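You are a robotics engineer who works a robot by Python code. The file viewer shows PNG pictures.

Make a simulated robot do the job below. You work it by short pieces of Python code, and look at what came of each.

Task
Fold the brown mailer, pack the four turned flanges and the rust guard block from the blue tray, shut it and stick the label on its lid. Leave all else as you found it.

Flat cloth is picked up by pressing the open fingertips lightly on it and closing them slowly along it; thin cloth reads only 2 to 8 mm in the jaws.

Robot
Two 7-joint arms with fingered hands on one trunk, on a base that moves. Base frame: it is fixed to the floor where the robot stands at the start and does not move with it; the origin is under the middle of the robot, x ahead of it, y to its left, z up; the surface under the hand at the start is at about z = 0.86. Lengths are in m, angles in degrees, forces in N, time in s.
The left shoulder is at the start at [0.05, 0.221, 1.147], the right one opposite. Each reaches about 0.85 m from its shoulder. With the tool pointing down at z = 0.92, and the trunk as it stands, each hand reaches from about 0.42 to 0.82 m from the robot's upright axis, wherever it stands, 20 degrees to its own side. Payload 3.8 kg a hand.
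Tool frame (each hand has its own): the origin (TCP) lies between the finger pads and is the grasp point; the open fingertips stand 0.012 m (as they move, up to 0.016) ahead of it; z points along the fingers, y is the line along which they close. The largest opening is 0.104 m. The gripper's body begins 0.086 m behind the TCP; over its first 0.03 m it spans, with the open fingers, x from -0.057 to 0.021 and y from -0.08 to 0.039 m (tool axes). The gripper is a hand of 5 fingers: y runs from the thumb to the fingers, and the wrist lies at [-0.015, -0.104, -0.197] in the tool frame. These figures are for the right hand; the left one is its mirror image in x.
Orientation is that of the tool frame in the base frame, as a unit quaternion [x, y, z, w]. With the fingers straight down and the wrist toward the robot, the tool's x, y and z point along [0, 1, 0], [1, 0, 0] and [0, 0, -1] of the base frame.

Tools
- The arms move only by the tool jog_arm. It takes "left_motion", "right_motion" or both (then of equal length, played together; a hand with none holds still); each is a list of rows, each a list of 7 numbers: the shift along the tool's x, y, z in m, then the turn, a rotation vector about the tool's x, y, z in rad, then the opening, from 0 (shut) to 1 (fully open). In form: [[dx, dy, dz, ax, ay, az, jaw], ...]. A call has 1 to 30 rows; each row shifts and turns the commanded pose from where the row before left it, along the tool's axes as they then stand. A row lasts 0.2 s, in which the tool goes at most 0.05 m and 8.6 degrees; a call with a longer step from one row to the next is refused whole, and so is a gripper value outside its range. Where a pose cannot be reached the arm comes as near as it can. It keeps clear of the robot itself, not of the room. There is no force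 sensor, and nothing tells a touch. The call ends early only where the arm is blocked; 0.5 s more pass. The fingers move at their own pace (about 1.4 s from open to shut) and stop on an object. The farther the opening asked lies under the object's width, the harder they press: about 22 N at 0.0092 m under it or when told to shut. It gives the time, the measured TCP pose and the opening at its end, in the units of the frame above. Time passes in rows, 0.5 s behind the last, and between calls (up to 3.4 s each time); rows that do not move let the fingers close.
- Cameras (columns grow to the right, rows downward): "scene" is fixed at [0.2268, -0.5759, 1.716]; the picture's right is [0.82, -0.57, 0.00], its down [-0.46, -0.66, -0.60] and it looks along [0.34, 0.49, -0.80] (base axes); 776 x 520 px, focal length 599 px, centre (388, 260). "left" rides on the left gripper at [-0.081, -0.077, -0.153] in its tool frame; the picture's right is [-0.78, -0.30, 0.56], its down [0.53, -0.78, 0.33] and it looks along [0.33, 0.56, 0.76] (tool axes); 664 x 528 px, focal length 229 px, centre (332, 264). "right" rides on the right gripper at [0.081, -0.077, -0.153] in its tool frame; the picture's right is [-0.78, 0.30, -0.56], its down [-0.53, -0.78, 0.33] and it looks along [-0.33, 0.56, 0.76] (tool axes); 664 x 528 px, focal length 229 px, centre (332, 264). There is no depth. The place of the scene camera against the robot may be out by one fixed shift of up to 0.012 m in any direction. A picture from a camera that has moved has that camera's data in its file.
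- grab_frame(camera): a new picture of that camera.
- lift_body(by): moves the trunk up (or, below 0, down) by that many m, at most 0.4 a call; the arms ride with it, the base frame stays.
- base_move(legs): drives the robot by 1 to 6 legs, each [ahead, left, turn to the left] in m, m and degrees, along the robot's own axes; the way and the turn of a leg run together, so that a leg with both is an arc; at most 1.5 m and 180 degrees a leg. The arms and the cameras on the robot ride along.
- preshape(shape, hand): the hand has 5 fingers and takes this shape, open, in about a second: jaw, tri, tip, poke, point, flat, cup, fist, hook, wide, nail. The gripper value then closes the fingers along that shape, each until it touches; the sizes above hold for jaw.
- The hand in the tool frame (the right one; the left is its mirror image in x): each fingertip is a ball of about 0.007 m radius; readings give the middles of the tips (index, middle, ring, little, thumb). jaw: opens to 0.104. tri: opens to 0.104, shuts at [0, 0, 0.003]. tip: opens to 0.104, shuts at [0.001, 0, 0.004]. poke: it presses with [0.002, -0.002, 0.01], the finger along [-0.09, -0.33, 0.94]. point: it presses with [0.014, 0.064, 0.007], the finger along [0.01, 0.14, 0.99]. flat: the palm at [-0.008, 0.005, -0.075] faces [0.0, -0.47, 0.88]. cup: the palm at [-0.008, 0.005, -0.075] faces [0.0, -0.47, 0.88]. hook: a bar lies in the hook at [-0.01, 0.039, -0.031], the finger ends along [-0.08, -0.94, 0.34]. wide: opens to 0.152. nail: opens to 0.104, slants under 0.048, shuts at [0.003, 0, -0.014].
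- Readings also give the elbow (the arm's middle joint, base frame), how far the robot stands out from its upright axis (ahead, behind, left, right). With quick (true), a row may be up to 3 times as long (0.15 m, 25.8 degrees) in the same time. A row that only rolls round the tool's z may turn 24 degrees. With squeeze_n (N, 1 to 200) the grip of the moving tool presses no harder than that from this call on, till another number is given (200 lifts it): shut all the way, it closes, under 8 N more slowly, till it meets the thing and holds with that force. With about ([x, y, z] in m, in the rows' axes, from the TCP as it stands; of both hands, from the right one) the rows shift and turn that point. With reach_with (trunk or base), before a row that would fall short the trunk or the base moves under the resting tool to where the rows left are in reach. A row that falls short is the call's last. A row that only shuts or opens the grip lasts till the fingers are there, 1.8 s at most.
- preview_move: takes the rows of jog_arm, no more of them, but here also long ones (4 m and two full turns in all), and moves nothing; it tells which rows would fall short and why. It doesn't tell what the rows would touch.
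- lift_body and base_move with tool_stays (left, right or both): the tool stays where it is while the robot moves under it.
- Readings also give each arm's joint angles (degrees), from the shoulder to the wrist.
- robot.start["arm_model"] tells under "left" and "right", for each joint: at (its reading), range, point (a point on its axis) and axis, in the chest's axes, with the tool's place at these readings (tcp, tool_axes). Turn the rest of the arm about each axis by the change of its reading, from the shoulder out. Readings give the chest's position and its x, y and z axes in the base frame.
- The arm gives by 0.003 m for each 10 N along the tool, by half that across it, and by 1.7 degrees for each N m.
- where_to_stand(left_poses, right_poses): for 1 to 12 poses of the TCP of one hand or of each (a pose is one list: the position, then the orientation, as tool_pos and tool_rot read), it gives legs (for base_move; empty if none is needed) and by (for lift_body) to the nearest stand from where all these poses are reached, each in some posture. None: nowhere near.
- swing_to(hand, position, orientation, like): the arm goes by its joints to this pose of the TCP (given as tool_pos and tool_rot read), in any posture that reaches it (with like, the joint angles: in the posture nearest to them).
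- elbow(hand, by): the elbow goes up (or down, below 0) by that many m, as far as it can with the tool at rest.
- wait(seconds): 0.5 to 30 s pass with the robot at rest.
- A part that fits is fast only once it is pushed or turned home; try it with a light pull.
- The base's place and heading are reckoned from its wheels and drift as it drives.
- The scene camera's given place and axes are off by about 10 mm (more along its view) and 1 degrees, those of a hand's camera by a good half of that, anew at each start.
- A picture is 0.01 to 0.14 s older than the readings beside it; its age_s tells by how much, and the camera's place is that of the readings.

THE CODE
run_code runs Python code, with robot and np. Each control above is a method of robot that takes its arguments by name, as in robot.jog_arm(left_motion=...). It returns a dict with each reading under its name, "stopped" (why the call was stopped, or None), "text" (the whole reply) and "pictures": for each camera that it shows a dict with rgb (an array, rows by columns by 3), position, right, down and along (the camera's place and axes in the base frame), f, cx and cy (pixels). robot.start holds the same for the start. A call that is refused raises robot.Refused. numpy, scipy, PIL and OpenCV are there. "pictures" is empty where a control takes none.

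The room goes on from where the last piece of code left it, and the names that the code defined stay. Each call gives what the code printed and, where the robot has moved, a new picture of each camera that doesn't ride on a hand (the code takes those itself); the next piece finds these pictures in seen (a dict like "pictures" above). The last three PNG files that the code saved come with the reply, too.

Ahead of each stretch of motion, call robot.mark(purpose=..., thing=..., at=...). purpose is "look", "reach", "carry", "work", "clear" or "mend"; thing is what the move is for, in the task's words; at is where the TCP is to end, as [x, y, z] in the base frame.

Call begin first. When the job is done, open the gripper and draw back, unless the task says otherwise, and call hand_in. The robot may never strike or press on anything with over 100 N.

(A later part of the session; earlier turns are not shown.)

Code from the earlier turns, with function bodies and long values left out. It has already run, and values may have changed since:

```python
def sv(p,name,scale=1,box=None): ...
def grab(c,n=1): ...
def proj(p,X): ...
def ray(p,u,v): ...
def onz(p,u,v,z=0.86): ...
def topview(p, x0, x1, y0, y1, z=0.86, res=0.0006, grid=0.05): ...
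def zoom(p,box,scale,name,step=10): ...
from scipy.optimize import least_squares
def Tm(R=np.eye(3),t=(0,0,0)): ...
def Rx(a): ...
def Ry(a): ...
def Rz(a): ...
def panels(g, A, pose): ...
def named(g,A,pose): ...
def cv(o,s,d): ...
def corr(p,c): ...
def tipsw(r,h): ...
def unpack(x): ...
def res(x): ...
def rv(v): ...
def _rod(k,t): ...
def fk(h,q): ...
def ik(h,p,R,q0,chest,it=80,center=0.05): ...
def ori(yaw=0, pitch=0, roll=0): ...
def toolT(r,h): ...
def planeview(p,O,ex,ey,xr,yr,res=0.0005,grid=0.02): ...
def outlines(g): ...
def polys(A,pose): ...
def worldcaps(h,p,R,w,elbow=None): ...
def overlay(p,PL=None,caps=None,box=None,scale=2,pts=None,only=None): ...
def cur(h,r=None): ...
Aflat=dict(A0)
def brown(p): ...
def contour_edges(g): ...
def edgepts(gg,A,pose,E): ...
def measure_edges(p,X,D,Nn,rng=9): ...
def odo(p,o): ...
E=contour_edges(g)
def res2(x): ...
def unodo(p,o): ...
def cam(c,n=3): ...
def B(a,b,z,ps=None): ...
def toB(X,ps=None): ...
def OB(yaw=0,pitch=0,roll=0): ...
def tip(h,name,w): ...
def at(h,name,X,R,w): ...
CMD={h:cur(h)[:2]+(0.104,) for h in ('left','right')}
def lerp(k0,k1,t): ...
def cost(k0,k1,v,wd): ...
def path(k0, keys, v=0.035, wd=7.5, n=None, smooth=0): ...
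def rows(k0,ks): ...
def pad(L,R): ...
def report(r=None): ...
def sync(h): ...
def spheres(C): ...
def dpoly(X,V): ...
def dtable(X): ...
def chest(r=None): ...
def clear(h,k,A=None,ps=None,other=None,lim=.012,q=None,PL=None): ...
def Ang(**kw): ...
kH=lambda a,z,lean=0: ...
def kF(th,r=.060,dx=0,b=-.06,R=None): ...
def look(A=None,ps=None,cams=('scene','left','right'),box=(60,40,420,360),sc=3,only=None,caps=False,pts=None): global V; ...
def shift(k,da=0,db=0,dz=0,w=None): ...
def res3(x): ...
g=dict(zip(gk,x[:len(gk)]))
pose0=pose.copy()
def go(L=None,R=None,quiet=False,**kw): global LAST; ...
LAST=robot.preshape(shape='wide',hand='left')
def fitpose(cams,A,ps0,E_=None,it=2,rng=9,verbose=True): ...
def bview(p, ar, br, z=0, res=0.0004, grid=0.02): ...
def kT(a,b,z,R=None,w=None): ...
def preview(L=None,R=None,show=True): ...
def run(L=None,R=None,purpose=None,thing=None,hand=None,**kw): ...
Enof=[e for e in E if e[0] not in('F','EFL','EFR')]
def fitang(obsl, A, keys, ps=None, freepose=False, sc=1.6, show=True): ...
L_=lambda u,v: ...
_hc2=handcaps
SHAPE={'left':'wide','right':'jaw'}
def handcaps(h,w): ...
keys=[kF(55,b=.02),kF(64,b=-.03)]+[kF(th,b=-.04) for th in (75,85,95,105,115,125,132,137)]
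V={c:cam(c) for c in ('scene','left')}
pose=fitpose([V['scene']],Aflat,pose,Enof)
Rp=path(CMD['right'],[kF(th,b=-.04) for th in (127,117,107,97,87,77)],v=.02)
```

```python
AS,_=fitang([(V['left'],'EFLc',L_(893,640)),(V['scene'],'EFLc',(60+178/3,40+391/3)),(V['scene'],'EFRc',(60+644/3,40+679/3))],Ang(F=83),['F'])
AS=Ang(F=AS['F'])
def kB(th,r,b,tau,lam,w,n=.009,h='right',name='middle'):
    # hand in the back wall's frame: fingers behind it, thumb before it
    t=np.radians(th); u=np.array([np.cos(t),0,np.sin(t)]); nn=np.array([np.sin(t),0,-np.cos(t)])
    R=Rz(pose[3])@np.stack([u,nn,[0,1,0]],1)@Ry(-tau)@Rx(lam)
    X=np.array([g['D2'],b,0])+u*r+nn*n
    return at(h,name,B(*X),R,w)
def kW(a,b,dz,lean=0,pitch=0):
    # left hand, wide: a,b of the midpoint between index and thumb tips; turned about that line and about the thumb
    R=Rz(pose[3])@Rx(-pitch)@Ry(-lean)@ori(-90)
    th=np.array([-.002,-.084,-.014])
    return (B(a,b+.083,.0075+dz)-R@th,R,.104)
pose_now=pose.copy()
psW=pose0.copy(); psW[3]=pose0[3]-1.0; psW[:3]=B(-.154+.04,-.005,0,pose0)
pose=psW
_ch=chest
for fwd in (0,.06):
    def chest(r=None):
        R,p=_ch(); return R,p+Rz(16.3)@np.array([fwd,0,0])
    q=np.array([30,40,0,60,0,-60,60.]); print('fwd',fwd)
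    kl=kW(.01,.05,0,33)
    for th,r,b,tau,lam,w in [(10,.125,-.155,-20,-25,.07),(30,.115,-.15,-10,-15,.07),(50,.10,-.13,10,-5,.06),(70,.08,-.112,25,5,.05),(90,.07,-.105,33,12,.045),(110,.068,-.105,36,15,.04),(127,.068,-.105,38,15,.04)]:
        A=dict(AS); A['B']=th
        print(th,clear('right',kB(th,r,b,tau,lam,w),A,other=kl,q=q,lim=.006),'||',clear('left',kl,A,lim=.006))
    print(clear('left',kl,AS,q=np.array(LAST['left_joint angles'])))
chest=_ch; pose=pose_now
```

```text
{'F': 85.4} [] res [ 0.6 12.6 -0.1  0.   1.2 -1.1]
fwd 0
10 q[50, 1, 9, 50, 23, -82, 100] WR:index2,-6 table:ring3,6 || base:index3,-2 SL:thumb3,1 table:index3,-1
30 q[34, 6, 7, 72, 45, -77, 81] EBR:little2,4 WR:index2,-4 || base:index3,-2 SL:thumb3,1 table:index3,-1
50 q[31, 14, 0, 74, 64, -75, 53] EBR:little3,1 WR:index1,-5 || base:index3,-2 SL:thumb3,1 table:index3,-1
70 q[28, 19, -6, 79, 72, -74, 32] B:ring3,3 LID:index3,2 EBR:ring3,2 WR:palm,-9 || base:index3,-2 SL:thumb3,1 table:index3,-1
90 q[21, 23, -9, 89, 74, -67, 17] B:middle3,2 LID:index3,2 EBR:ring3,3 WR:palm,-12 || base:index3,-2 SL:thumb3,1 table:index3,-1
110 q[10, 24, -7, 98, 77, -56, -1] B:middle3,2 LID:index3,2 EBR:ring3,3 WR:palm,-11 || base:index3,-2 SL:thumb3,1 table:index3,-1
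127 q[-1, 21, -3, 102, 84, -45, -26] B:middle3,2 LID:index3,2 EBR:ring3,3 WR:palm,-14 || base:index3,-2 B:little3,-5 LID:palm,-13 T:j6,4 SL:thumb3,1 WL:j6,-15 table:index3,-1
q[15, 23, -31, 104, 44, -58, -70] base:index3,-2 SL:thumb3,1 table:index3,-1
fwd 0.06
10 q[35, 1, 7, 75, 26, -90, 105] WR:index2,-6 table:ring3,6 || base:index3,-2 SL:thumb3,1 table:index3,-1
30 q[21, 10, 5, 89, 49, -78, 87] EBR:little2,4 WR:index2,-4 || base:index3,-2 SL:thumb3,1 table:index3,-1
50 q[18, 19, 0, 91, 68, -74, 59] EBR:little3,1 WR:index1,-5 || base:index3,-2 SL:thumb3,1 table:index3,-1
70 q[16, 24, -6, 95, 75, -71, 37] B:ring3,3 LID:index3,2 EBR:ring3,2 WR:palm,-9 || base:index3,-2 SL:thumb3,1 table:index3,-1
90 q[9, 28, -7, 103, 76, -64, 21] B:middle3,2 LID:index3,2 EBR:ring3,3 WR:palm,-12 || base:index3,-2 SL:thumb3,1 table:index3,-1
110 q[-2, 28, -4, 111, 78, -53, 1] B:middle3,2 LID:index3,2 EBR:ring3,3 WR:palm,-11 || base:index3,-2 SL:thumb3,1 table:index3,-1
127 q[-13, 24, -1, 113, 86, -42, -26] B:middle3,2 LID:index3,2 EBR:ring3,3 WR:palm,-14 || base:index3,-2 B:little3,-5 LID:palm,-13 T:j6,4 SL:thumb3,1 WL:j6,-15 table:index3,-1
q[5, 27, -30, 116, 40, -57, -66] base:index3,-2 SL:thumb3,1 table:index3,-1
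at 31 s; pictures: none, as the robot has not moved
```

```python
pose=psW
import itertools
def score(k,A,h,okn):
    X,r,nm=spheres(worldcaps(h,*k)); nm=np.array(nm); m=~np.isin(nm,okn); best=(1,'','')
    for pn,Vp in polys(A,pose).items():
        d=(dpoly(X,Vp)-r); d2=np.where(m,d,d+.005); j=d2.argmin()
        if d2[j]<best[0]: best=(d2[j],pn,nm[j])
    d=dtable(X)-r; j=d.argmin()
    if d[j]<best[0]: best=(d[j],'table',nm[j])
    return best
for th in (90,127):
    A=dict(AS); A['B']=th; o=[]
    for r,tau,lam,w in itertools.product((.06,.07,.08),(10,17,24),(5,15,25),(.04,.07)):
        s=score(kB(th,r,-.108,tau,lam,w),A,'right',['index3','middle3','ring3']); o.append((round(s[0]*1000,1),r,tau,lam,w,s[1],str(s[2])))
    o.sort(reverse=True); print(th); [print(x) for x in o[:7]]
pose=pose_now
```

```text
90
(np.float64(7.2), 0.08, 10, 25, 0.04, 'LID', 'index3')
(np.float64(7.2), 0.07, 10, 25, 0.04, 'B', 'middle3')
(np.float64(7.2), 0.06, 17, 25, 0.04, 'B', 'middle3')
(np.float64(7.2), 0.06, 10, 25, 0.04, 'B', 'middle3')
(np.float64(7.1), 0.08, 17, 15, 0.04, 'LID', 'middle3')
(np.float64(7.1), 0.07, 17, 15, 0.04, 'EBR', 'palm')
(np.float64(7.1), 0.06, 24, 15, 0.04, 'LID', 'index3')
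127
(np.float64(7.2), 0.08, 10, 25, 0.04, 'LID', 'index3')
(np.float64(7.2), 0.07, 10, 25, 0.04, 'LID', 'index3')
(np.float64(7.2), 0.06, 17, 25, 0.04, 'B', 'middle3')
(np.float64(7.2), 0.06, 10, 25, 0.04, 'LID', 'index3')
(np.float64(7.1), 0.08, 17, 15, 0.04, 'LID', 'middle3')
(np.float64(7.1), 0.07, 17, 15, 0.04, 'EBR', 'palm')
(np.float64(7.1), 0.06, 24, 15, 0.04, 'LID', 'index3')
at 31 s; pictures: none, as the robot has not moved
```

```python
pose=pose_now
l0=CMD['left']; r0=CMD['right']
k1=kW(-.035,.04,.010); k2=kW(-.058,.029,.006)
r1=shift(r0,da=-.025,db=-.05,dz=.03)
pose=psW.copy(); pose[3]-=1.2
k3=kW(-.067,.029,.006)
pose=psW
r2=(B(.03,-.28,.16),OB(0,10,40),.06)
r3=shift(kB(8,.125,-.225,-20,-25,.07),dz=.075)
Lp=path(l0,[shift(l0,dz=.016),k1,k2],v=.02,smooth=1)+path(k2,[k3],v=.016)
Rp=path(r0,[r1,r2,r3],smooth=2,v=.04,wd=8)
print(len(Lp),len(Rp))
A=AS
for i in range(0,len(Rp),2): print(i,clear('right',Rp[i],A,pose_now if i<8 else psW,other=Lp[min(i,len(Lp)-1)]))
run(Lp,Rp,'work','brown mailer',hand='left')
V={c:cam(c) for c in ('scene',)}
pose=fitpose([V['scene']],Aflat,psW,Enof,it=3,rng=14)
look(AS,cams=('scene','right'))
```

```text
15 22
0 
2 
4 
6 
8 
10 
12 
14 
16 
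18 
20 
left tcp [-65.   29.4  -1.9] err [-0.6  0.1 -1.4] rot [-0.1  0.1  0. ] w 0.1514 q [ 23  21 -34 100  59 -83 -52]
right tcp [ 215.8 -214.5  122.2] err [ 0.6  1.  -2.8] rot [ 0.3  0.5 -0.3] w 0.069 q [ 58  21 -17  49  53 -85 109]
t 36.0 stopped None chest z 1.2497
fit [49] rms 0.2 rel start [-109.4   -7.3    0. ] -3.29
at 36 s; pictures: scene, scene.png, right.png
```

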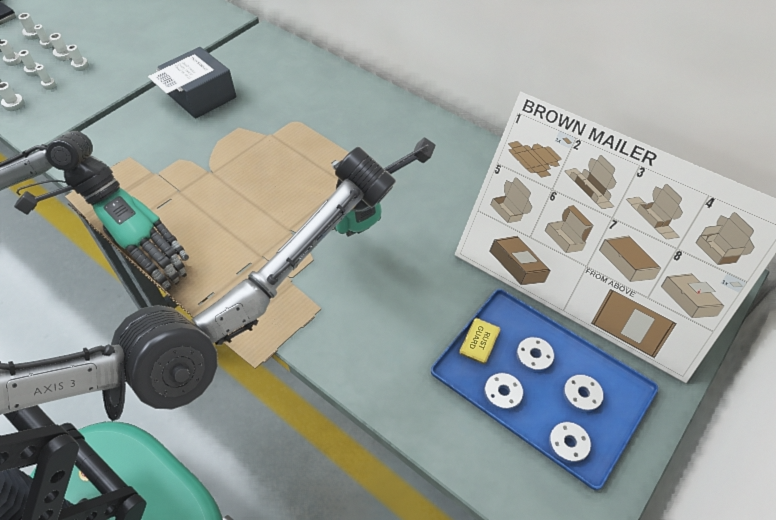

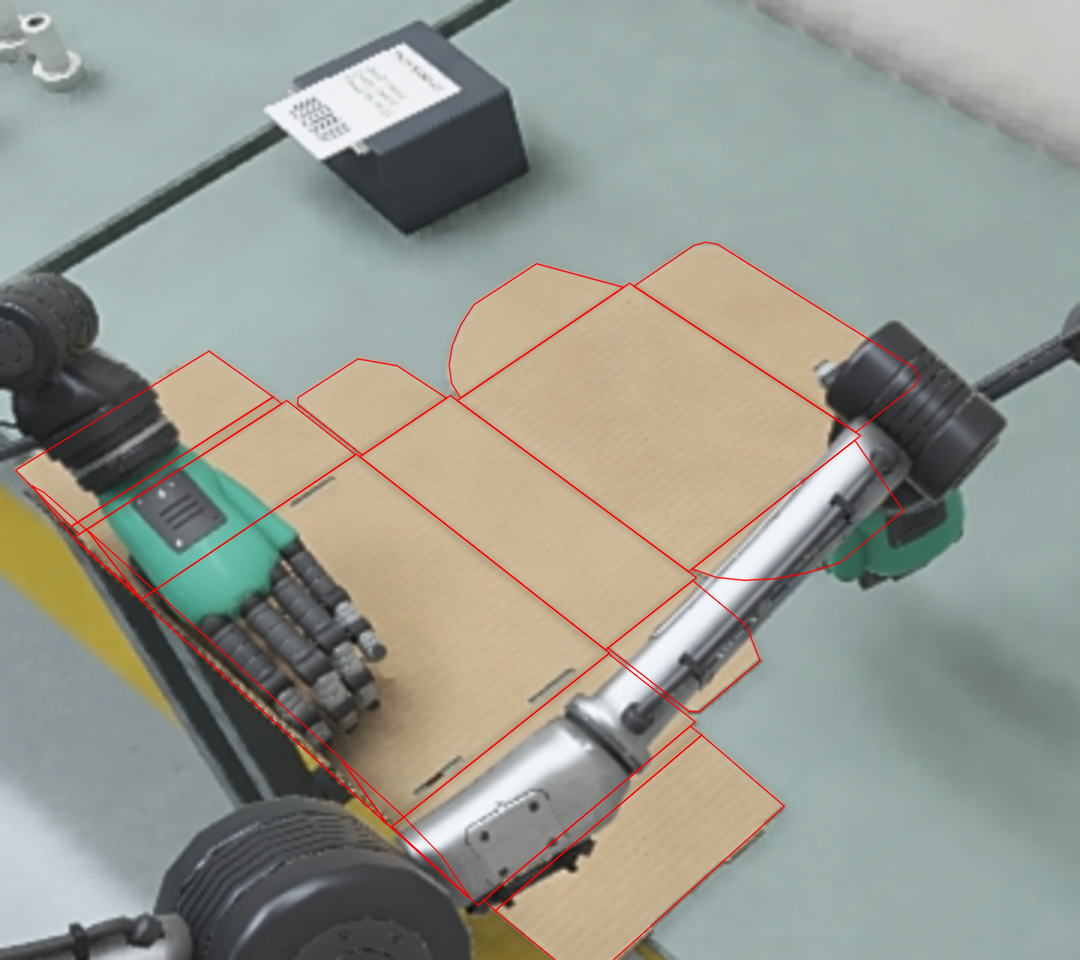

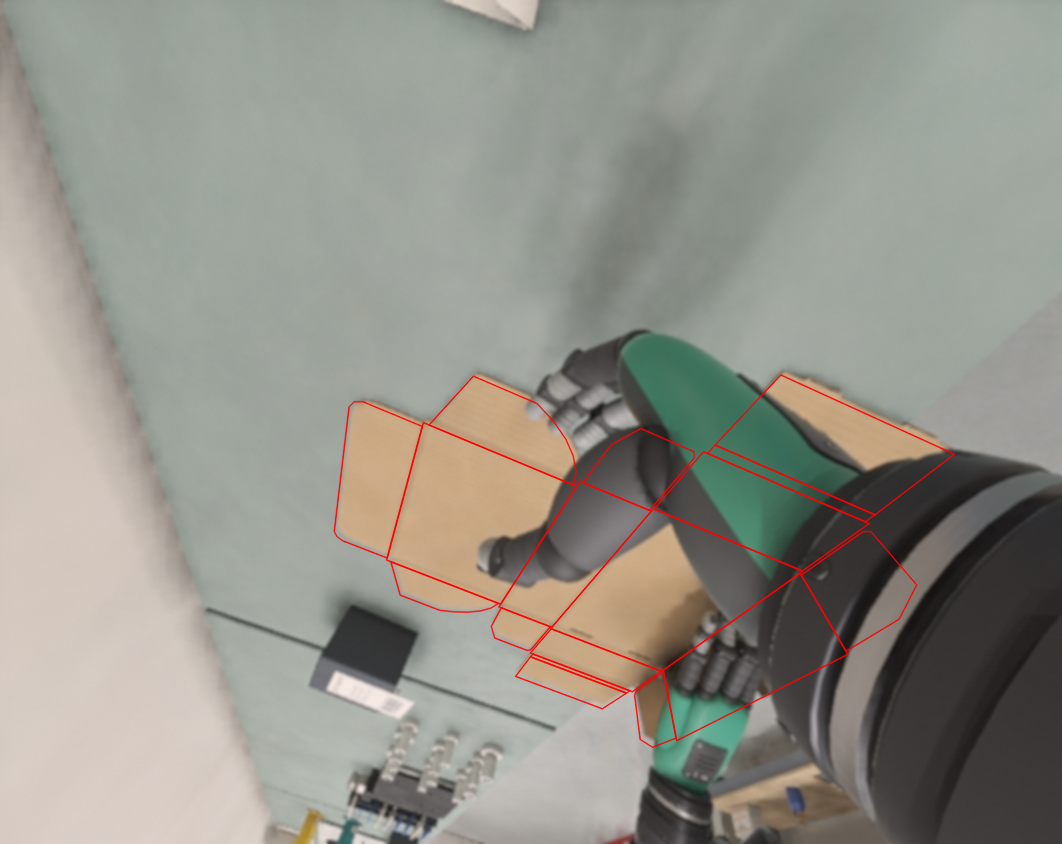

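```python
sync('left'); sync('right')
print(toB(tipsw(LAST,'left'))*1000)
def rot_about(k,P,axis,deg):
    R=rv(np.asarray(axis)/np.linalg.norm(axis)*np.radians(deg)); return (P+R@(k[0]-P),R@k[1],k[2])
eb=Rz(psW[3])[:,1]; ea=Rz(psW[3])[:,0]
PIV=B(-.154+.001,0,-.0015,pose0)
l0=CMD['left']; idx=tipsw(LAST,'left')[0]
l1=rot_about(l0,idx,eb,-3); l1=(l1[0]-ea*.0135,l1[1],l1[2])
dz=.0075-toB(idx)[2]; l2=shift(l1,dz=dz)
pose[:3]-=ea*.017
Lp=[lerp(l0,l1,.5),l1,l2]+[rot_about(l2,PIV,eb,-t) for t in (3,6,9,12)]
r1=kB(0,.125,-.222,-20,-25,.07,n=-.016)
print(clear('right',r1,AS), toB(r1[0]))
Rp=path(CMD['right'],[r1],n=7)
run(Lp,Rp,'work','brown mailer',hand='left')
print(toB(tipsw(LAST,'left'))*1000)
def tilted(PL,deg): 
    R=rv(eb*np.radians(-deg)); return {k:(Vp-PIV)@R.T+PIV for k,Vp in PL.items()}
V={c:cam(c) for c in ('scene','right','left')}
PL=tilted(polys(AS,pose),12)
sv(overlay(V['scene'],PL,None,(40,60,400,380),3),'scene.png'); sv(overlay(V['right'],PL,None,None,1.6),'right.png')
```

```text
[[-75.1662 -54.2499  12.4563]
 [-58.1659 -54.323   10.5188]
 [-41.3432 -54.7883  15.1824]
 [-23.3334 -47.6019  35.63  ]
 [-71.9943 112.0442  12.9558]]
table:index3,11 [ 0.2208 -0.2125  0.0558]
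left tcp [-66.   28.5 -13.4] err [-1.3 -0.6  1. ] rot [-0.1 -0.1  0.1] w 0.1519 q [ 14  27 -35 112  49 -70 -55]
right tcp [ 220.2 -215.1   56.4] err [-0.6 -2.6  0.6] rot [-0.1 -0.5  0. ] w 0.0691 q [ 57  20 -17  40  52 -83 107]
t 37.9 stopped None chest z 1.2497
[[-74.0164 -53.3974  -0.2015]
 [-57.8166 -55.6512   3.2822]
 [-41.7288 -55.2121  10.0682]
 [-29.6862 -48.1874  34.5576]
 [-72.0546 112.5811   2.0687]]
at 38 s; pictures: scene, scene.png, right.png
```

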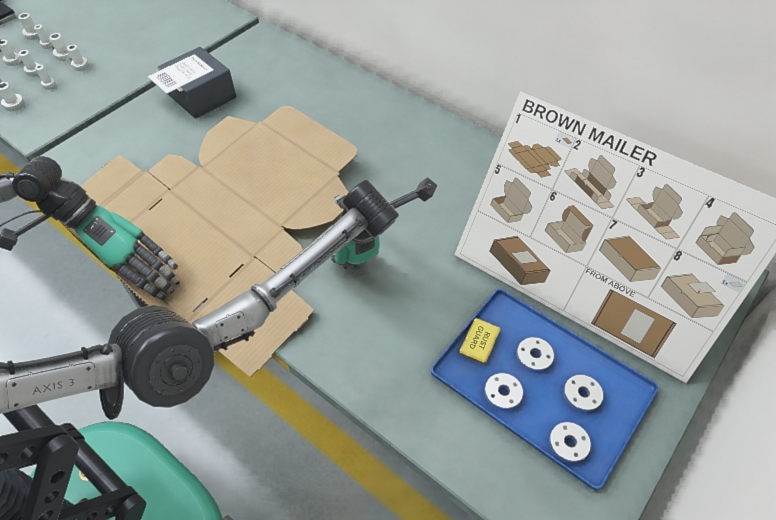

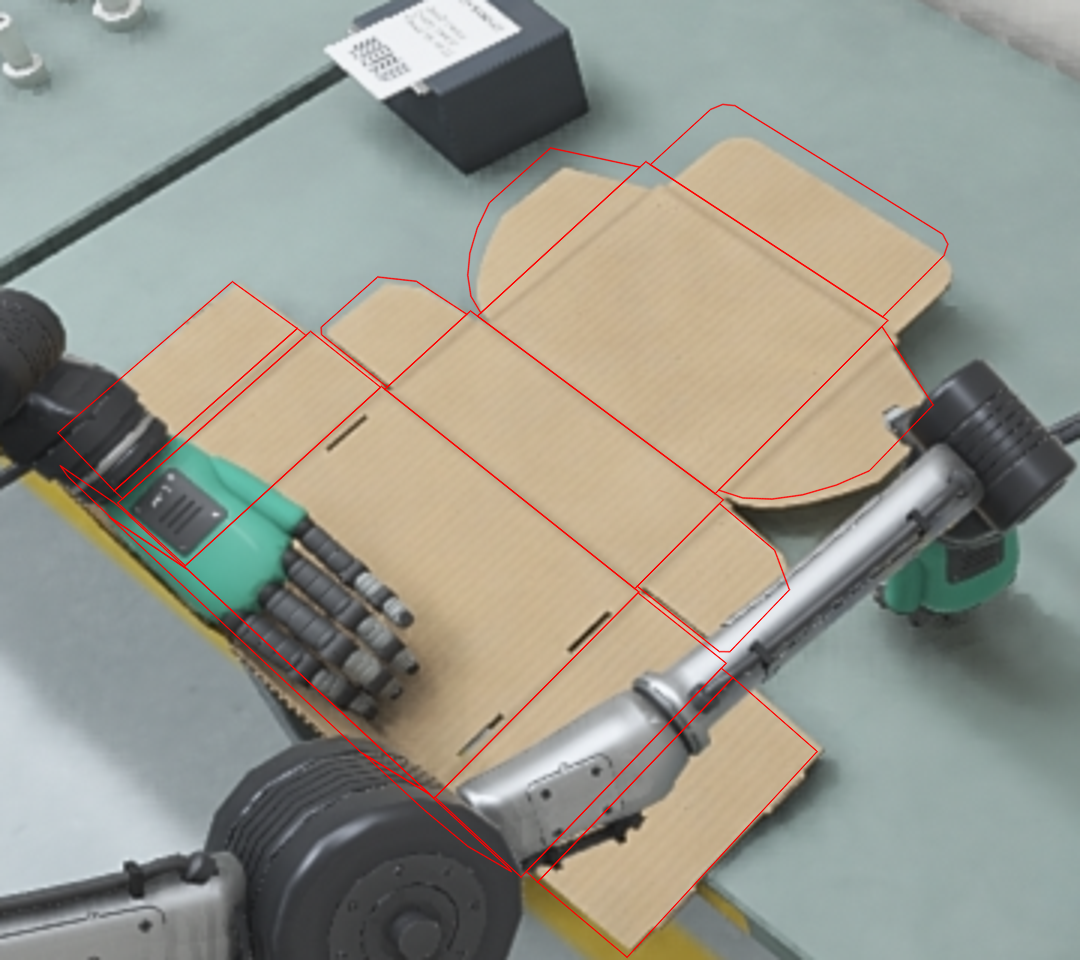

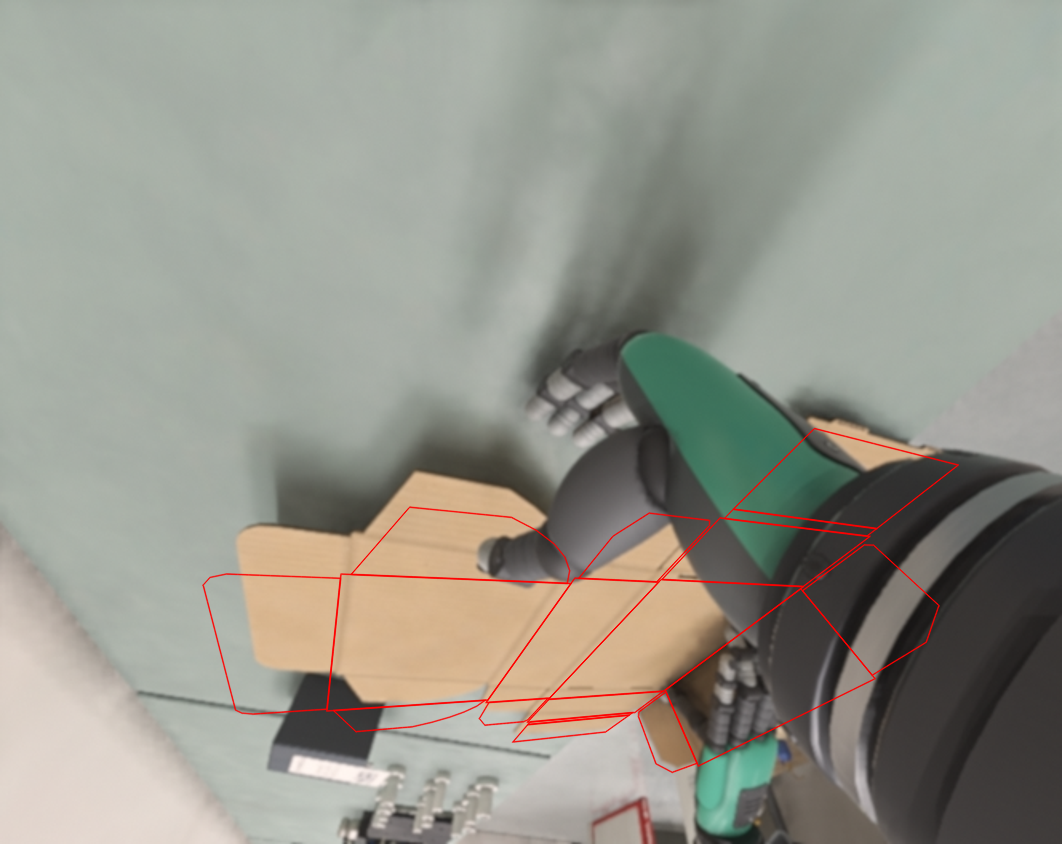

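```python
Sx=lambda u,v:(40+u/3,60+v/3)
ob=[(V['scene'],'slot1L',Sx(366,418)),(V['scene'],'slot2L',Sx(328,449)),(V['scene'],'slot1R',Sx(610,614)),(V['scene'],'slot2R',Sx(570,650)),(V['scene'],'wAL',Sx(566,168)),(V['scene'],'lFL',Sx(660,185)),(V['scene'],'lFR',Sx(899,337)),(V['scene'],'iBL',Sx(236,282)),(V['scene'],'iBR',Sx(822,752)),(V['scene'],'EBLc',Sx(384,283)),
    (V['right'],'wAR',L_(415,472)),(V['right'],'wBR',L_(512,488)),(V['right'],'lFR',L_(352,534)),(V['right'],'iBR',L_(810,418))]
def f(x):
    A=dict(AS); A.update(B=x[0],LID=x[1],SL=x[6],SR=x[6]); ps=pose.copy(); ps[[0,1,3]]+=x[3:6]*[.001,.001,1]
    N=named(g,A,ps); R=rv(eb*np.radians(-x[2]))
    return np.concatenate([proj(c,R@(N[k]-PIV)+PIV)-uv for c,k,uv in ob])
s=least_squares(f,[0,0,12,0,0,0,0.],loss='soft_l1'); print(s.x,s.fun.round(1))
pose[[0,1,3]]+=s.x[3:6]*[.001,.001,1]
A=dict(AS); A.update(B=s.x[0],LID=s.x[1]); PLt=tilted(polys(A,pose),s.x[2]); print(toB(PLt['WR'])*1000); print(toB(pose[:3],pose0),pose[3]-pose0[3])
for b in (-.2,-.18,-.16,-.15): print(b,clear('right',kB(0,.125,b,-20,-25,.07,n=-.016),PL=PLt,lim=.02))
```

```text
[-14.8074   8.8282  13.7249   3.0692  -2.3395  -0.083   -2.4775] [-0.6 -1.5 -0.3 -0.  -0.6 -0.4 -0.1  0.9  0.1  1.3  0.4  1.1  0.4  3.3  1.7  0.7  1.1  0.8  1.4  1.1  0.1  0.1 -1.5  0.9 -0.4  0.8  0.3  1. ]
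[[ 154.4456 -112.6127   23.8396]
 [ 159.419  -128.6126   24.3551]
 [ 169.3458 -143.6134   25.5533]
 [ 182.2429 -156.6147   27.1749]
 [ 199.1025 -168.6167   29.3446]
 [ 218.0171 -178.0635   31.819 ]
 [ 274.349  -178.0721   39.4694]
 [ 298.1266 -112.6346   43.3527]]
[-0.1242 -0.0101  0.    ] -3.37580841576297
-0.2 table:index3,11
-0.18 WR:middle3,9 table:index3,11
-0.16 EBR:little2,13 WR:index2,1 table:index3,11
-0.15 EBR:little2,10 WR:index2,-3 table:index3,11
at 38 s; pictures: none, as the robot has not moved
```

```python
rA=kB(0,.125,-.152,-20,-25,.07,n=-.015)
Rp=path(CMD['right'],[rA],v=.018)
run(None,Rp,'reach','lid of the mailer')
l0=CMD['left']
la=shift(rot_about(l0,PIV,eb,7),dz=.004,da=.004)
lb=kW(-.025,.026,.016,22); lc=kW(.003,.025,.010,32); ld=kW(.003,.025,-.008,32,-2.5)
Lp=[lerp(l0,la,.5),la]+path(la,[lb,lc],v=.022,smooth=1)+[lerp(lc,ld,t) for t in (.4,.7,1)]
for k in Lp[2:]: print(clear('left',k,AS,lim=.004))
run(Lp,None,'reach','base of the mailer',hand='left')
print(toB(tipsw(LAST,'left'))*1000)
look(Ang(F=85,B=11),cams=('scene','right'),box=(40,60,400,380))
```

```text
left tcp [-66.9  30.5 -13.5] err [ 0.3 -1.5  0.9] rot [ 0.  -0.1  0. ] w 0.1517 q [ 14  26 -35 112  49 -70 -55]
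right tcp [ 222.2 -144.7   56.1] err [ 1.3 -2.2  1.3] rot [-0.2 -0.5 -0.1] w 0.0691 q [ 56  14 -19  44  49 -82 114]
t 39.2 stopped None chest z 1.2497
F:palm,-1



base:index3,-2 table:index3,-1
base:index3,-7 table:index3,-9
base:thumb3,-7 table:index3,-16
left tcp [12.4 23.5 -7.2] err [ 0.3 -1.   7.8] rot [-1.7 -0.4 -0.2] w 0.1517 q [ 18  24 -38 105  43 -56 -66]
right tcp [ 221.7 -144.6   55.8] err [ 0.8 -2.1  1. ] rot [-0.4 -0.7  0.1] w 0.0697 q [ 56  14 -19  44  49 -82 114]
t 41.5 stopped None chest z 1.2501
[[  1.5736 -63.3225   5.044 ]
 [ 13.8421 -59.8198   8.3645]
 [ 26.414  -61.1513  20.819 ]
 [ 30.7517 -54.7608  47.9197]
 [  4.4566 107.6669   6.3062]]
at 41 s; pictures: scene, scene.png, right.png
```

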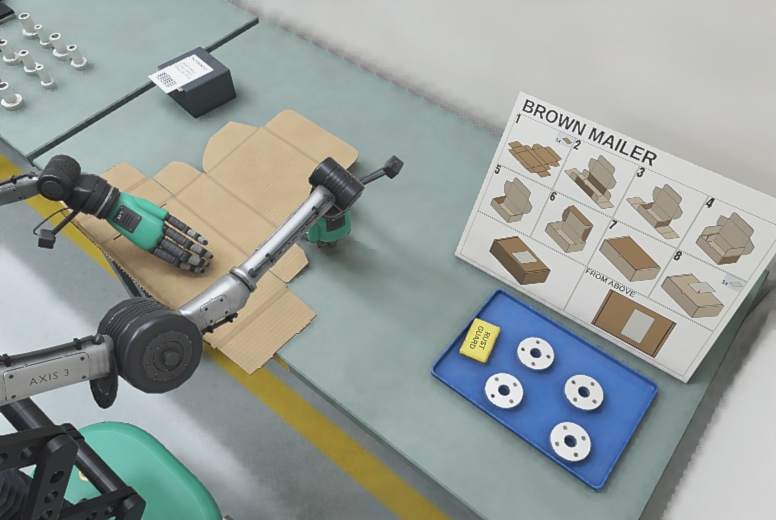

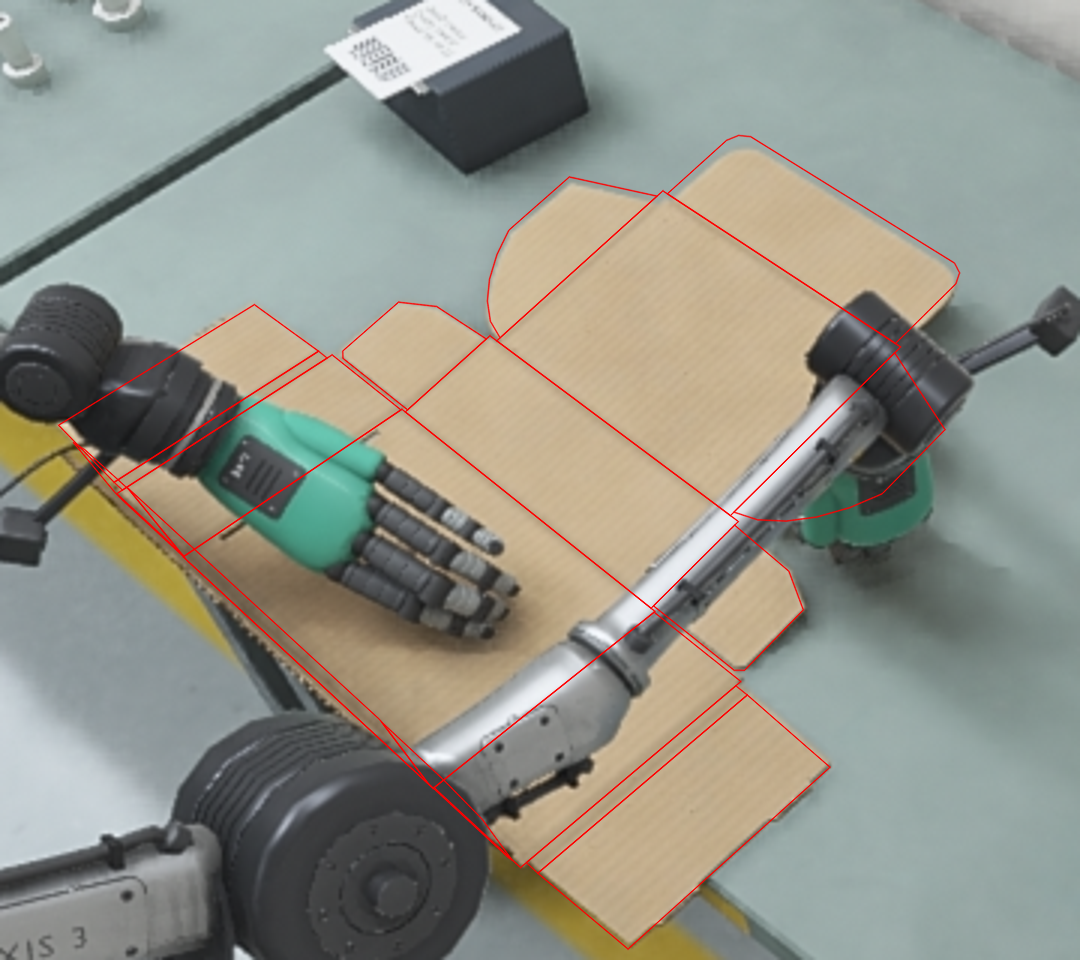

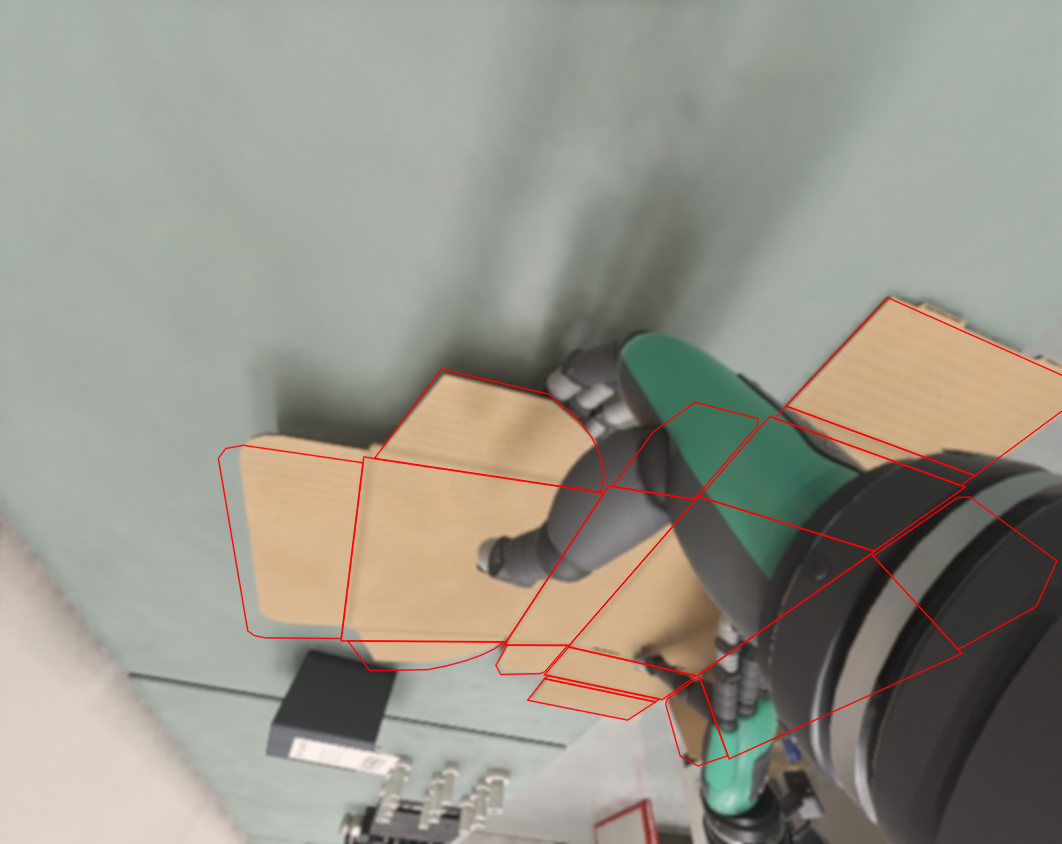

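```python
Eside=[e for e in E if e[0] in('IL','IR')]
pose=fitpose([V['scene']],Aflat,pose,Eside)
KB=np.array([(20,.12,-.145,-15,-18,.07),(35,.105,-.128,-5,-5,.06),(50,.09,-.115,5,8,.05),(70,.075,-.108,13,18,.04),(90,.068,-.106,15,20,.04),(135,.066,-.106,15,20,.04)])
def kBt(th): return kB(th,*[np.interp(th,KB[:,0],KB[:,i]) for i in range(1,6)])
for th in (20,35,50,65,80,100,115,127): print(th,clear('right',kBt(th),Ang(F=85,B=th),other=cur('left'),lim=.006))
Rp=path(CMD['right'],[kBt(t) for t in range(20,81,10)],v=.018,wd=7)
run(None,Rp,'work','back wall of the mailer')
print(toB(tipsw(LAST,'left'))[[0,4]]*1000)
look(Ang(F=85,B=80),cams=('scene','left'),box=(40,20,400,380),sc=2.8)
```

```text
fit [15] rms 0.03 rel start [-123.3   -9.5    0. ] -3.13
20 EBR:little2,3 WR:index2,-7
35 EBR:little1,-1 WR:index1,-2
50 B:ring3,2 LID:index3,2 EBR:palm,0 WR:index3,2
65 B:ring3,3 LID:middle3,2 EBR:ring3,3 WR:middle3,2
80 B:middle3,2 LID:index3,2 EBR:ring3,4 WR:middle3,5
100 B:middle3,2 LID:index3,2 EBR:ring3,5
115 B:middle3,2 LID:index3,2 EBR:ring3,5
127 B:middle3,2 LID:index3,2 EBR:ring3,5
left tcp [ 8.8 21.4 -3.1] err [-2.6 -2.5 11.9] rot [-3.3 -0.2 -1.2] w 0.1508 q [ 18  24 -36 105  45 -56 -68]
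right tcp [  83.5 -124.4   91.4] err [ 3.  -7.8  4.8] rot [ 0.1 -1.5 -1.5] w 0.0523 q [ 26  19  -2  69  91 -76  11]
t 45.0 stopped None chest z 1.2522
[[ -6.909  -60.1493   6.7084]
 [  2.1175 105.1381   9.9615]]
at 46 s; pictures: scene, scene.png, left.png
```

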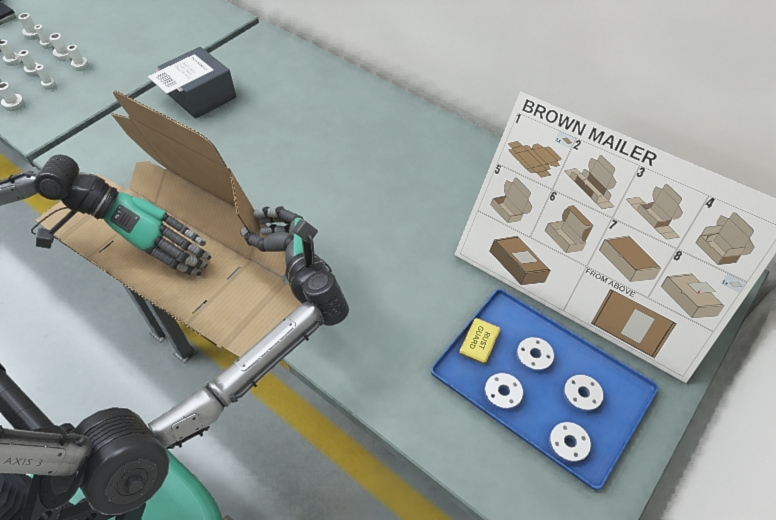

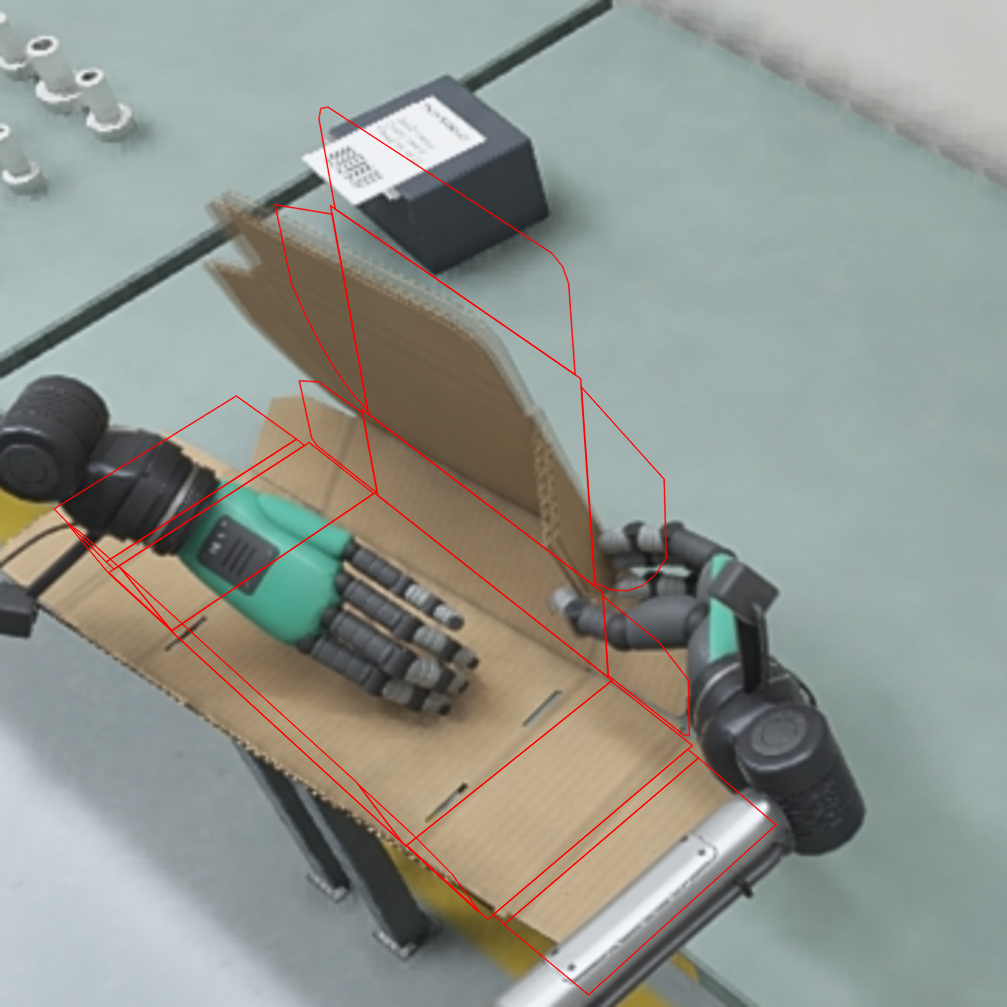

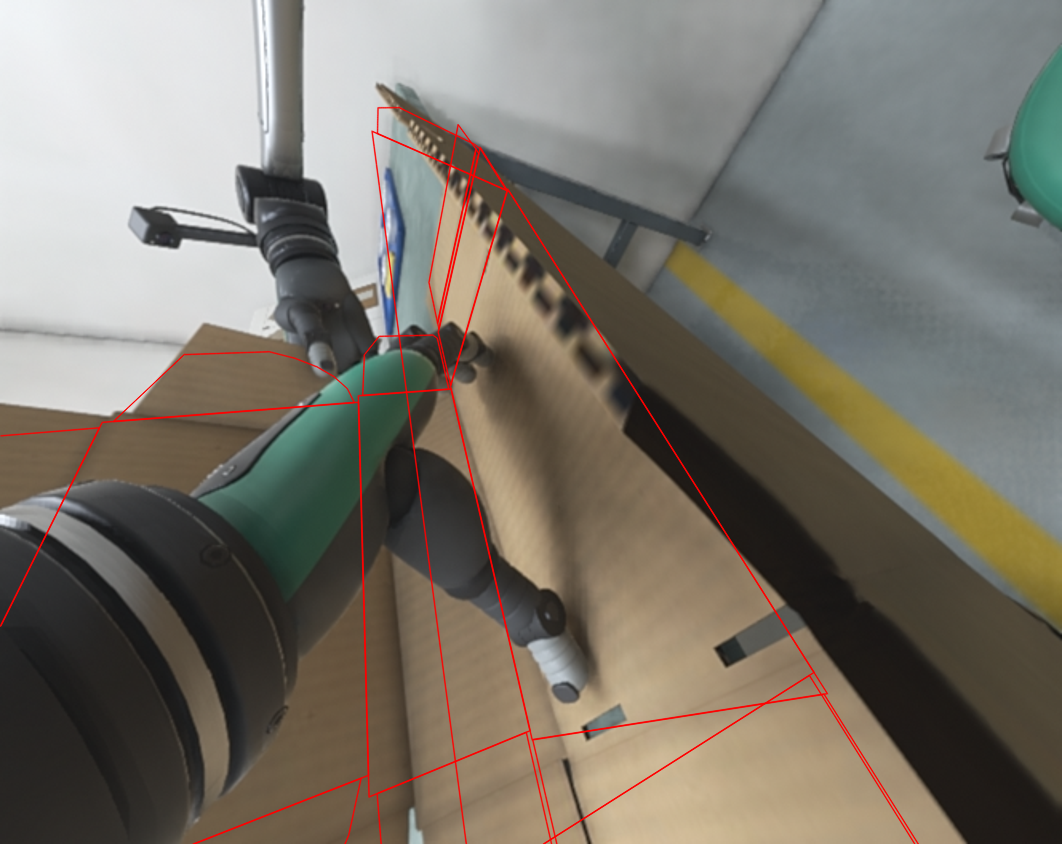

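```python
V={c:cam(c,3) for c in ('scene','left','right')}
zoom(V['scene'],(20,60,380,400),3.6,'scene.png'); sv(V['right'],'right.png',1.6); sv(V['left'],'left.png',1.6)
print(LAST['right_fingertips'])
```

```text
[[0.0071, 0.0361, 0.004], [-0.0098, 0.0418, 0.0047], [-0.0269, 0.0357, 0.0013], [-0.0421, 0.0331, -0.0122], [0.0005, -0.0254, 0.0032]]
at 46 s; pictures: scene.png, right.png, left.png
```

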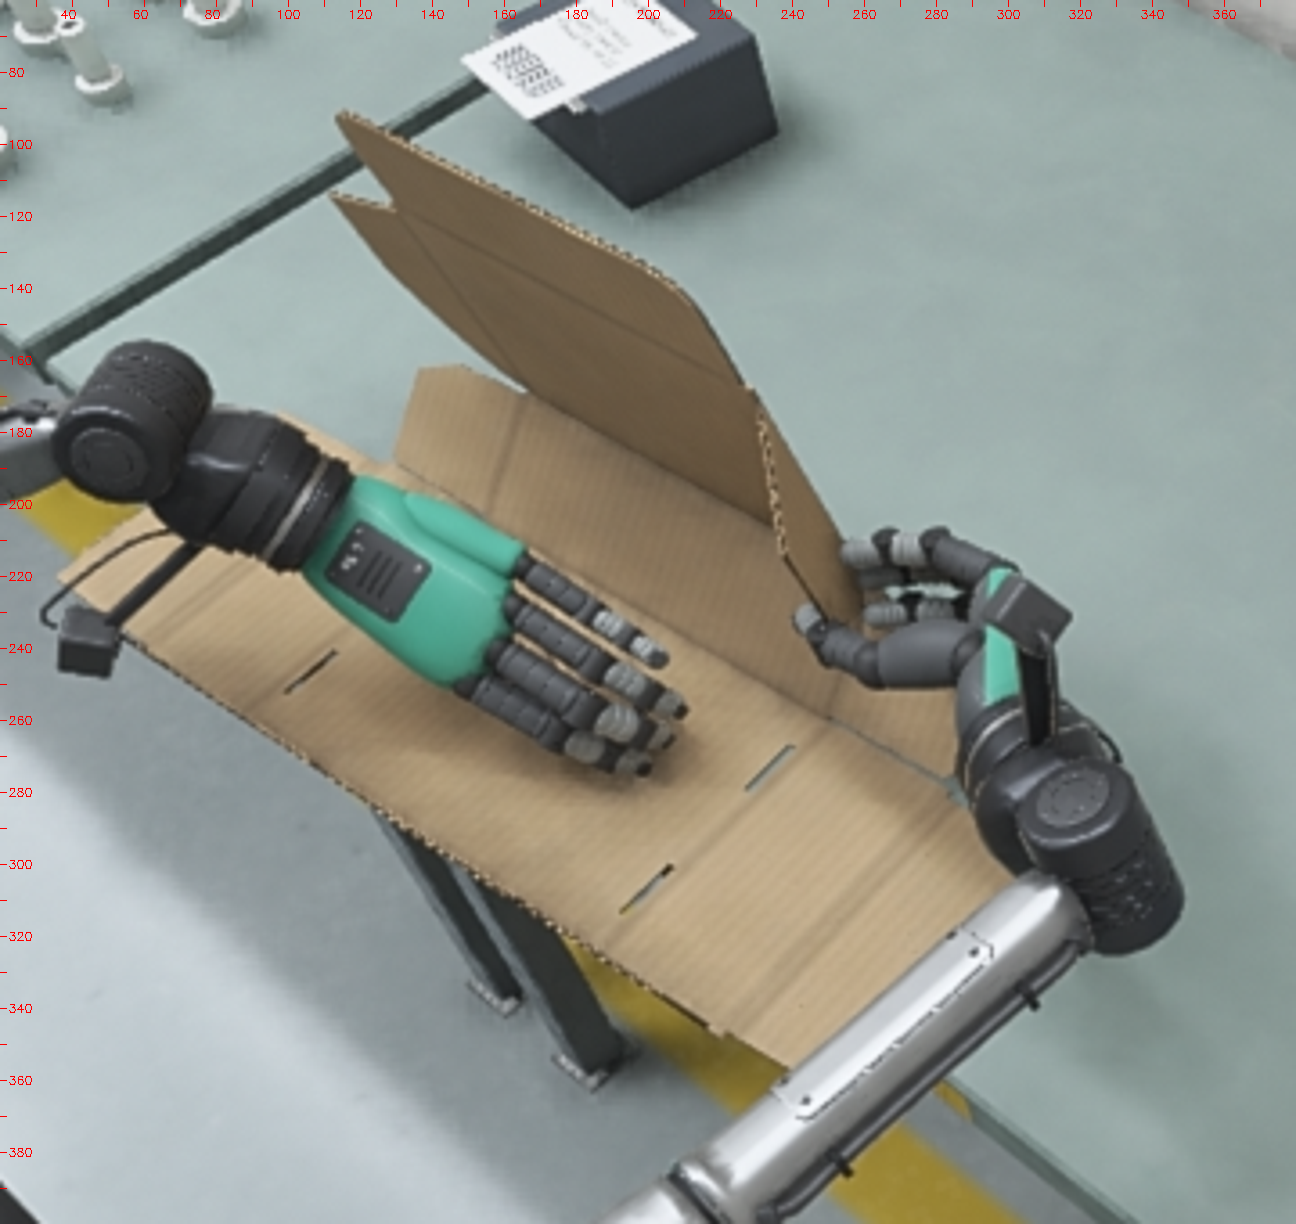

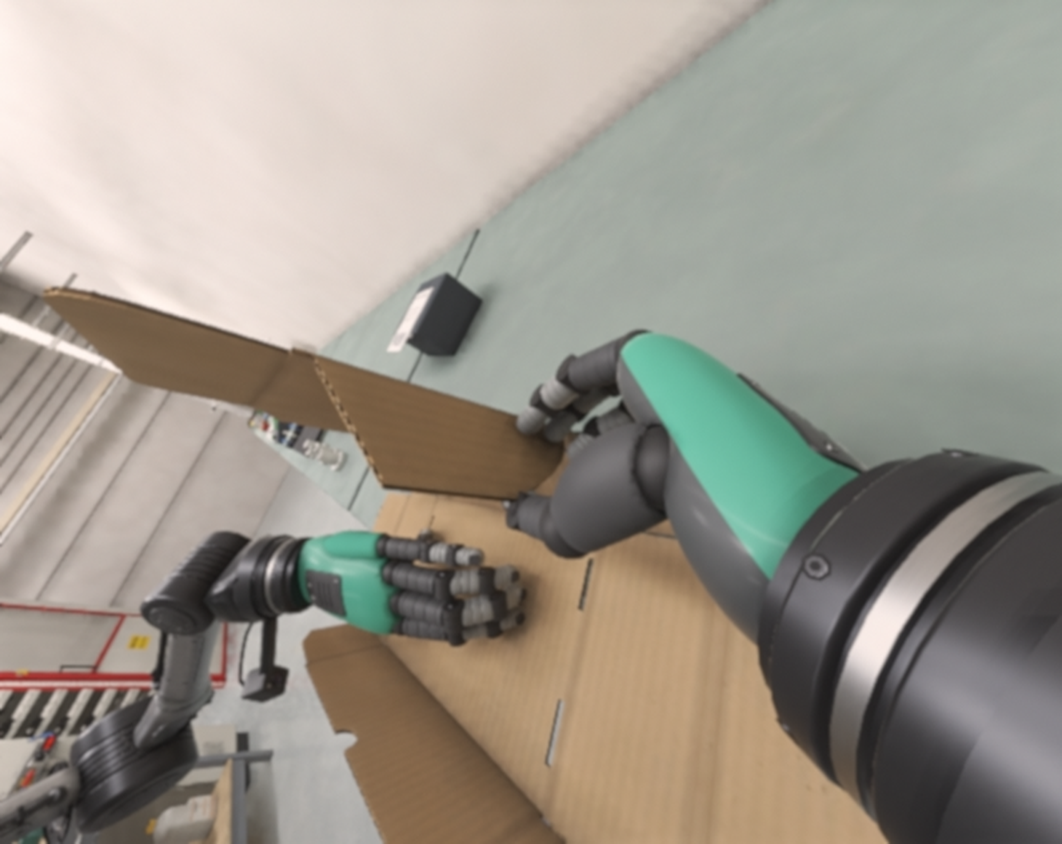

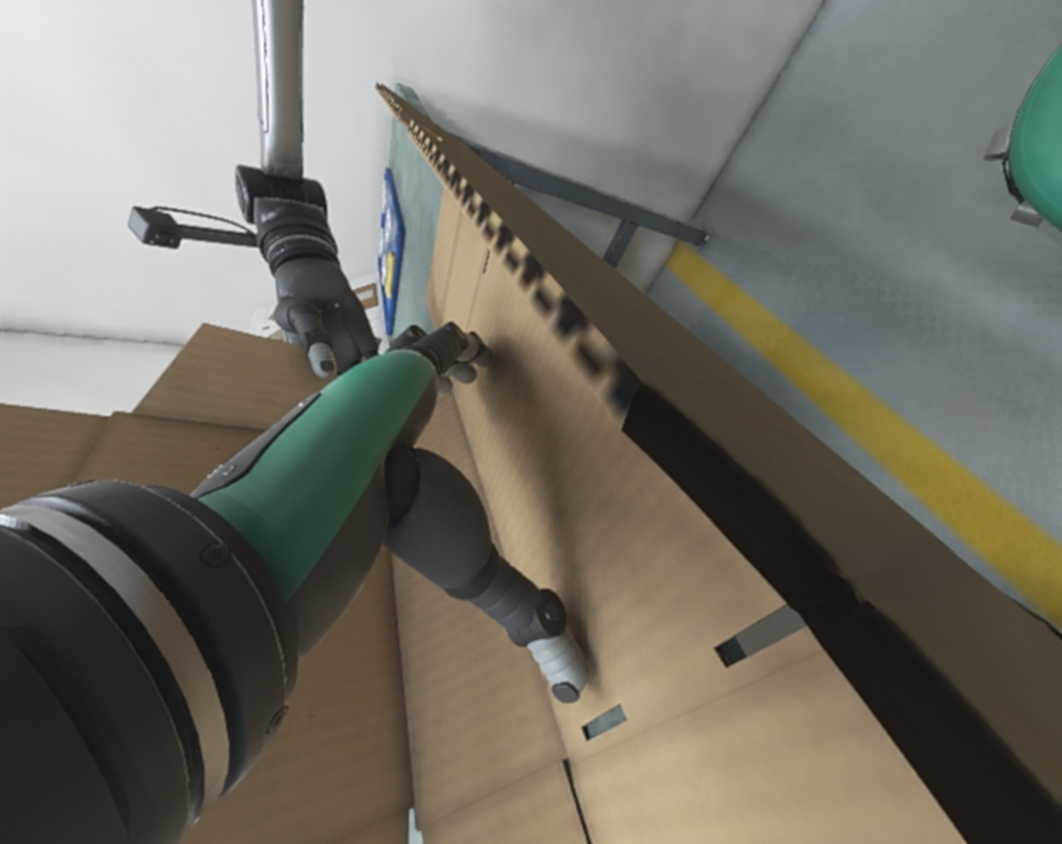

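```python
Sx=lambda u,v:(20+u/3.6,60+v/3.6)
s_,l_,r_=V['scene'],V['left'],V['right']
ob=[(s_,'slot1R',Sx(794,746)),(s_,'slot2R',Sx(747,790)),(s_,'slot3R',Sx(672,867)),(s_,'slot4R',Sx(622,913)),(s_,'slot3L',Sx(335,652)),(s_,'slot4L',Sx(286,692)),(s_,'bBR',Sx(830,719)),(s_,'EBLc',Sx(420,369)),(s_,'EBLc2',Sx(463,365)),(s_,'wAL',Sx(330,194)),(s_,'lFL',Sx(392,205)),(s_,'lFR',Sx(748,388)),(s_,'wAR',Sx(783,555)),(s_,'lHL',Sx(527,391)),(s_,'tCL',Sx(341,116)),(s_,'EFRc',Sx(716,1026)),
(r_,'slot1R',L_(590,560)),(r_,'slot2R',L_(583,609)),(r_,'slot3R',L_(561,701)),(r_,'slot4R',L_(550,766)),(r_,'wAR',L_(383,485)),(r_,'lFR',L_(292,349)),(r_,'EFLc',L_(303,639)),
(l_,'slot1L',L_(585,733)),(l_,'slot2L',L_(624,712)),(l_,'slot3L',L_(719,657)),(l_,'bBL',L_(566,761)),(l_,'wAR',L_(203,324)),(l_,'lFR',L_(110,412))]
A1,ps=fitang(ob,Ang(F=85,B=70,LID=20,WR=70),['F','B','LID','WR','WL','EBL','T'],freepose=True)
print(toB(ps[:3],pose0),ps[3]-pose0[3])
sv(overlay(s_,polys(A1,ps),None,(20,60,380,400),3),'scene.png')
print(toB(tipsw(LAST,'left'),ps)*1000); print(toB(tipsw(LAST,'right'),ps)*1000)
```

```text
{'F': 69.3, 'B': 48.8, 'LID': 53.1, 'WR': 46.6, 'WL': 0.1, 'EBL': -0.5, 'T': 0.3} [-17.9  -3.7   7.5] res [  0.8   0.3   1.6   0.2   1.3  -0.1   1.9   0.4   1.3   0.3   1.2   0.6   1.4   0.2   0.4  -0.   -0.7  -0.3  -0.4  -0.4  -0.2  -1.2   2.3   1.1   1.8   0.5
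   3.3   1.2  -1.1  -1.1 -15.9  -4.8   2.8  -0.3   0.7   0.5   2.4   1.5   1.1   0.7  -0.4   0.3  -1.2  -0.1   4.6   0.4   0.4   1.   -0.3   0.7   1.1   0.6
   1.3  -0.1   0.6   0.    4.1   0.4]
[-0.1415 -0.0077  0.    ] 4.377071520794221
[[  3.3305 -61.8772   6.7084]
 [ 18.4502 -65.2558  14.8269]
 [ 30.754  -68.1297  27.2887]
 [ 36.1802 -61.7187  54.1877]
 [ 33.8806 100.8129   9.9615]]
[[ 119.7246 -125.9032   89.6411]
 [ 122.0171 -127.9066   72.0536]
 [ 113.7838 -135.8821   57.5697]
 [ 111.3613 -152.5762   45.9298]
 [  59.58   -138.4369   96.8507]]
at 46 s; pictures: scene.png
```

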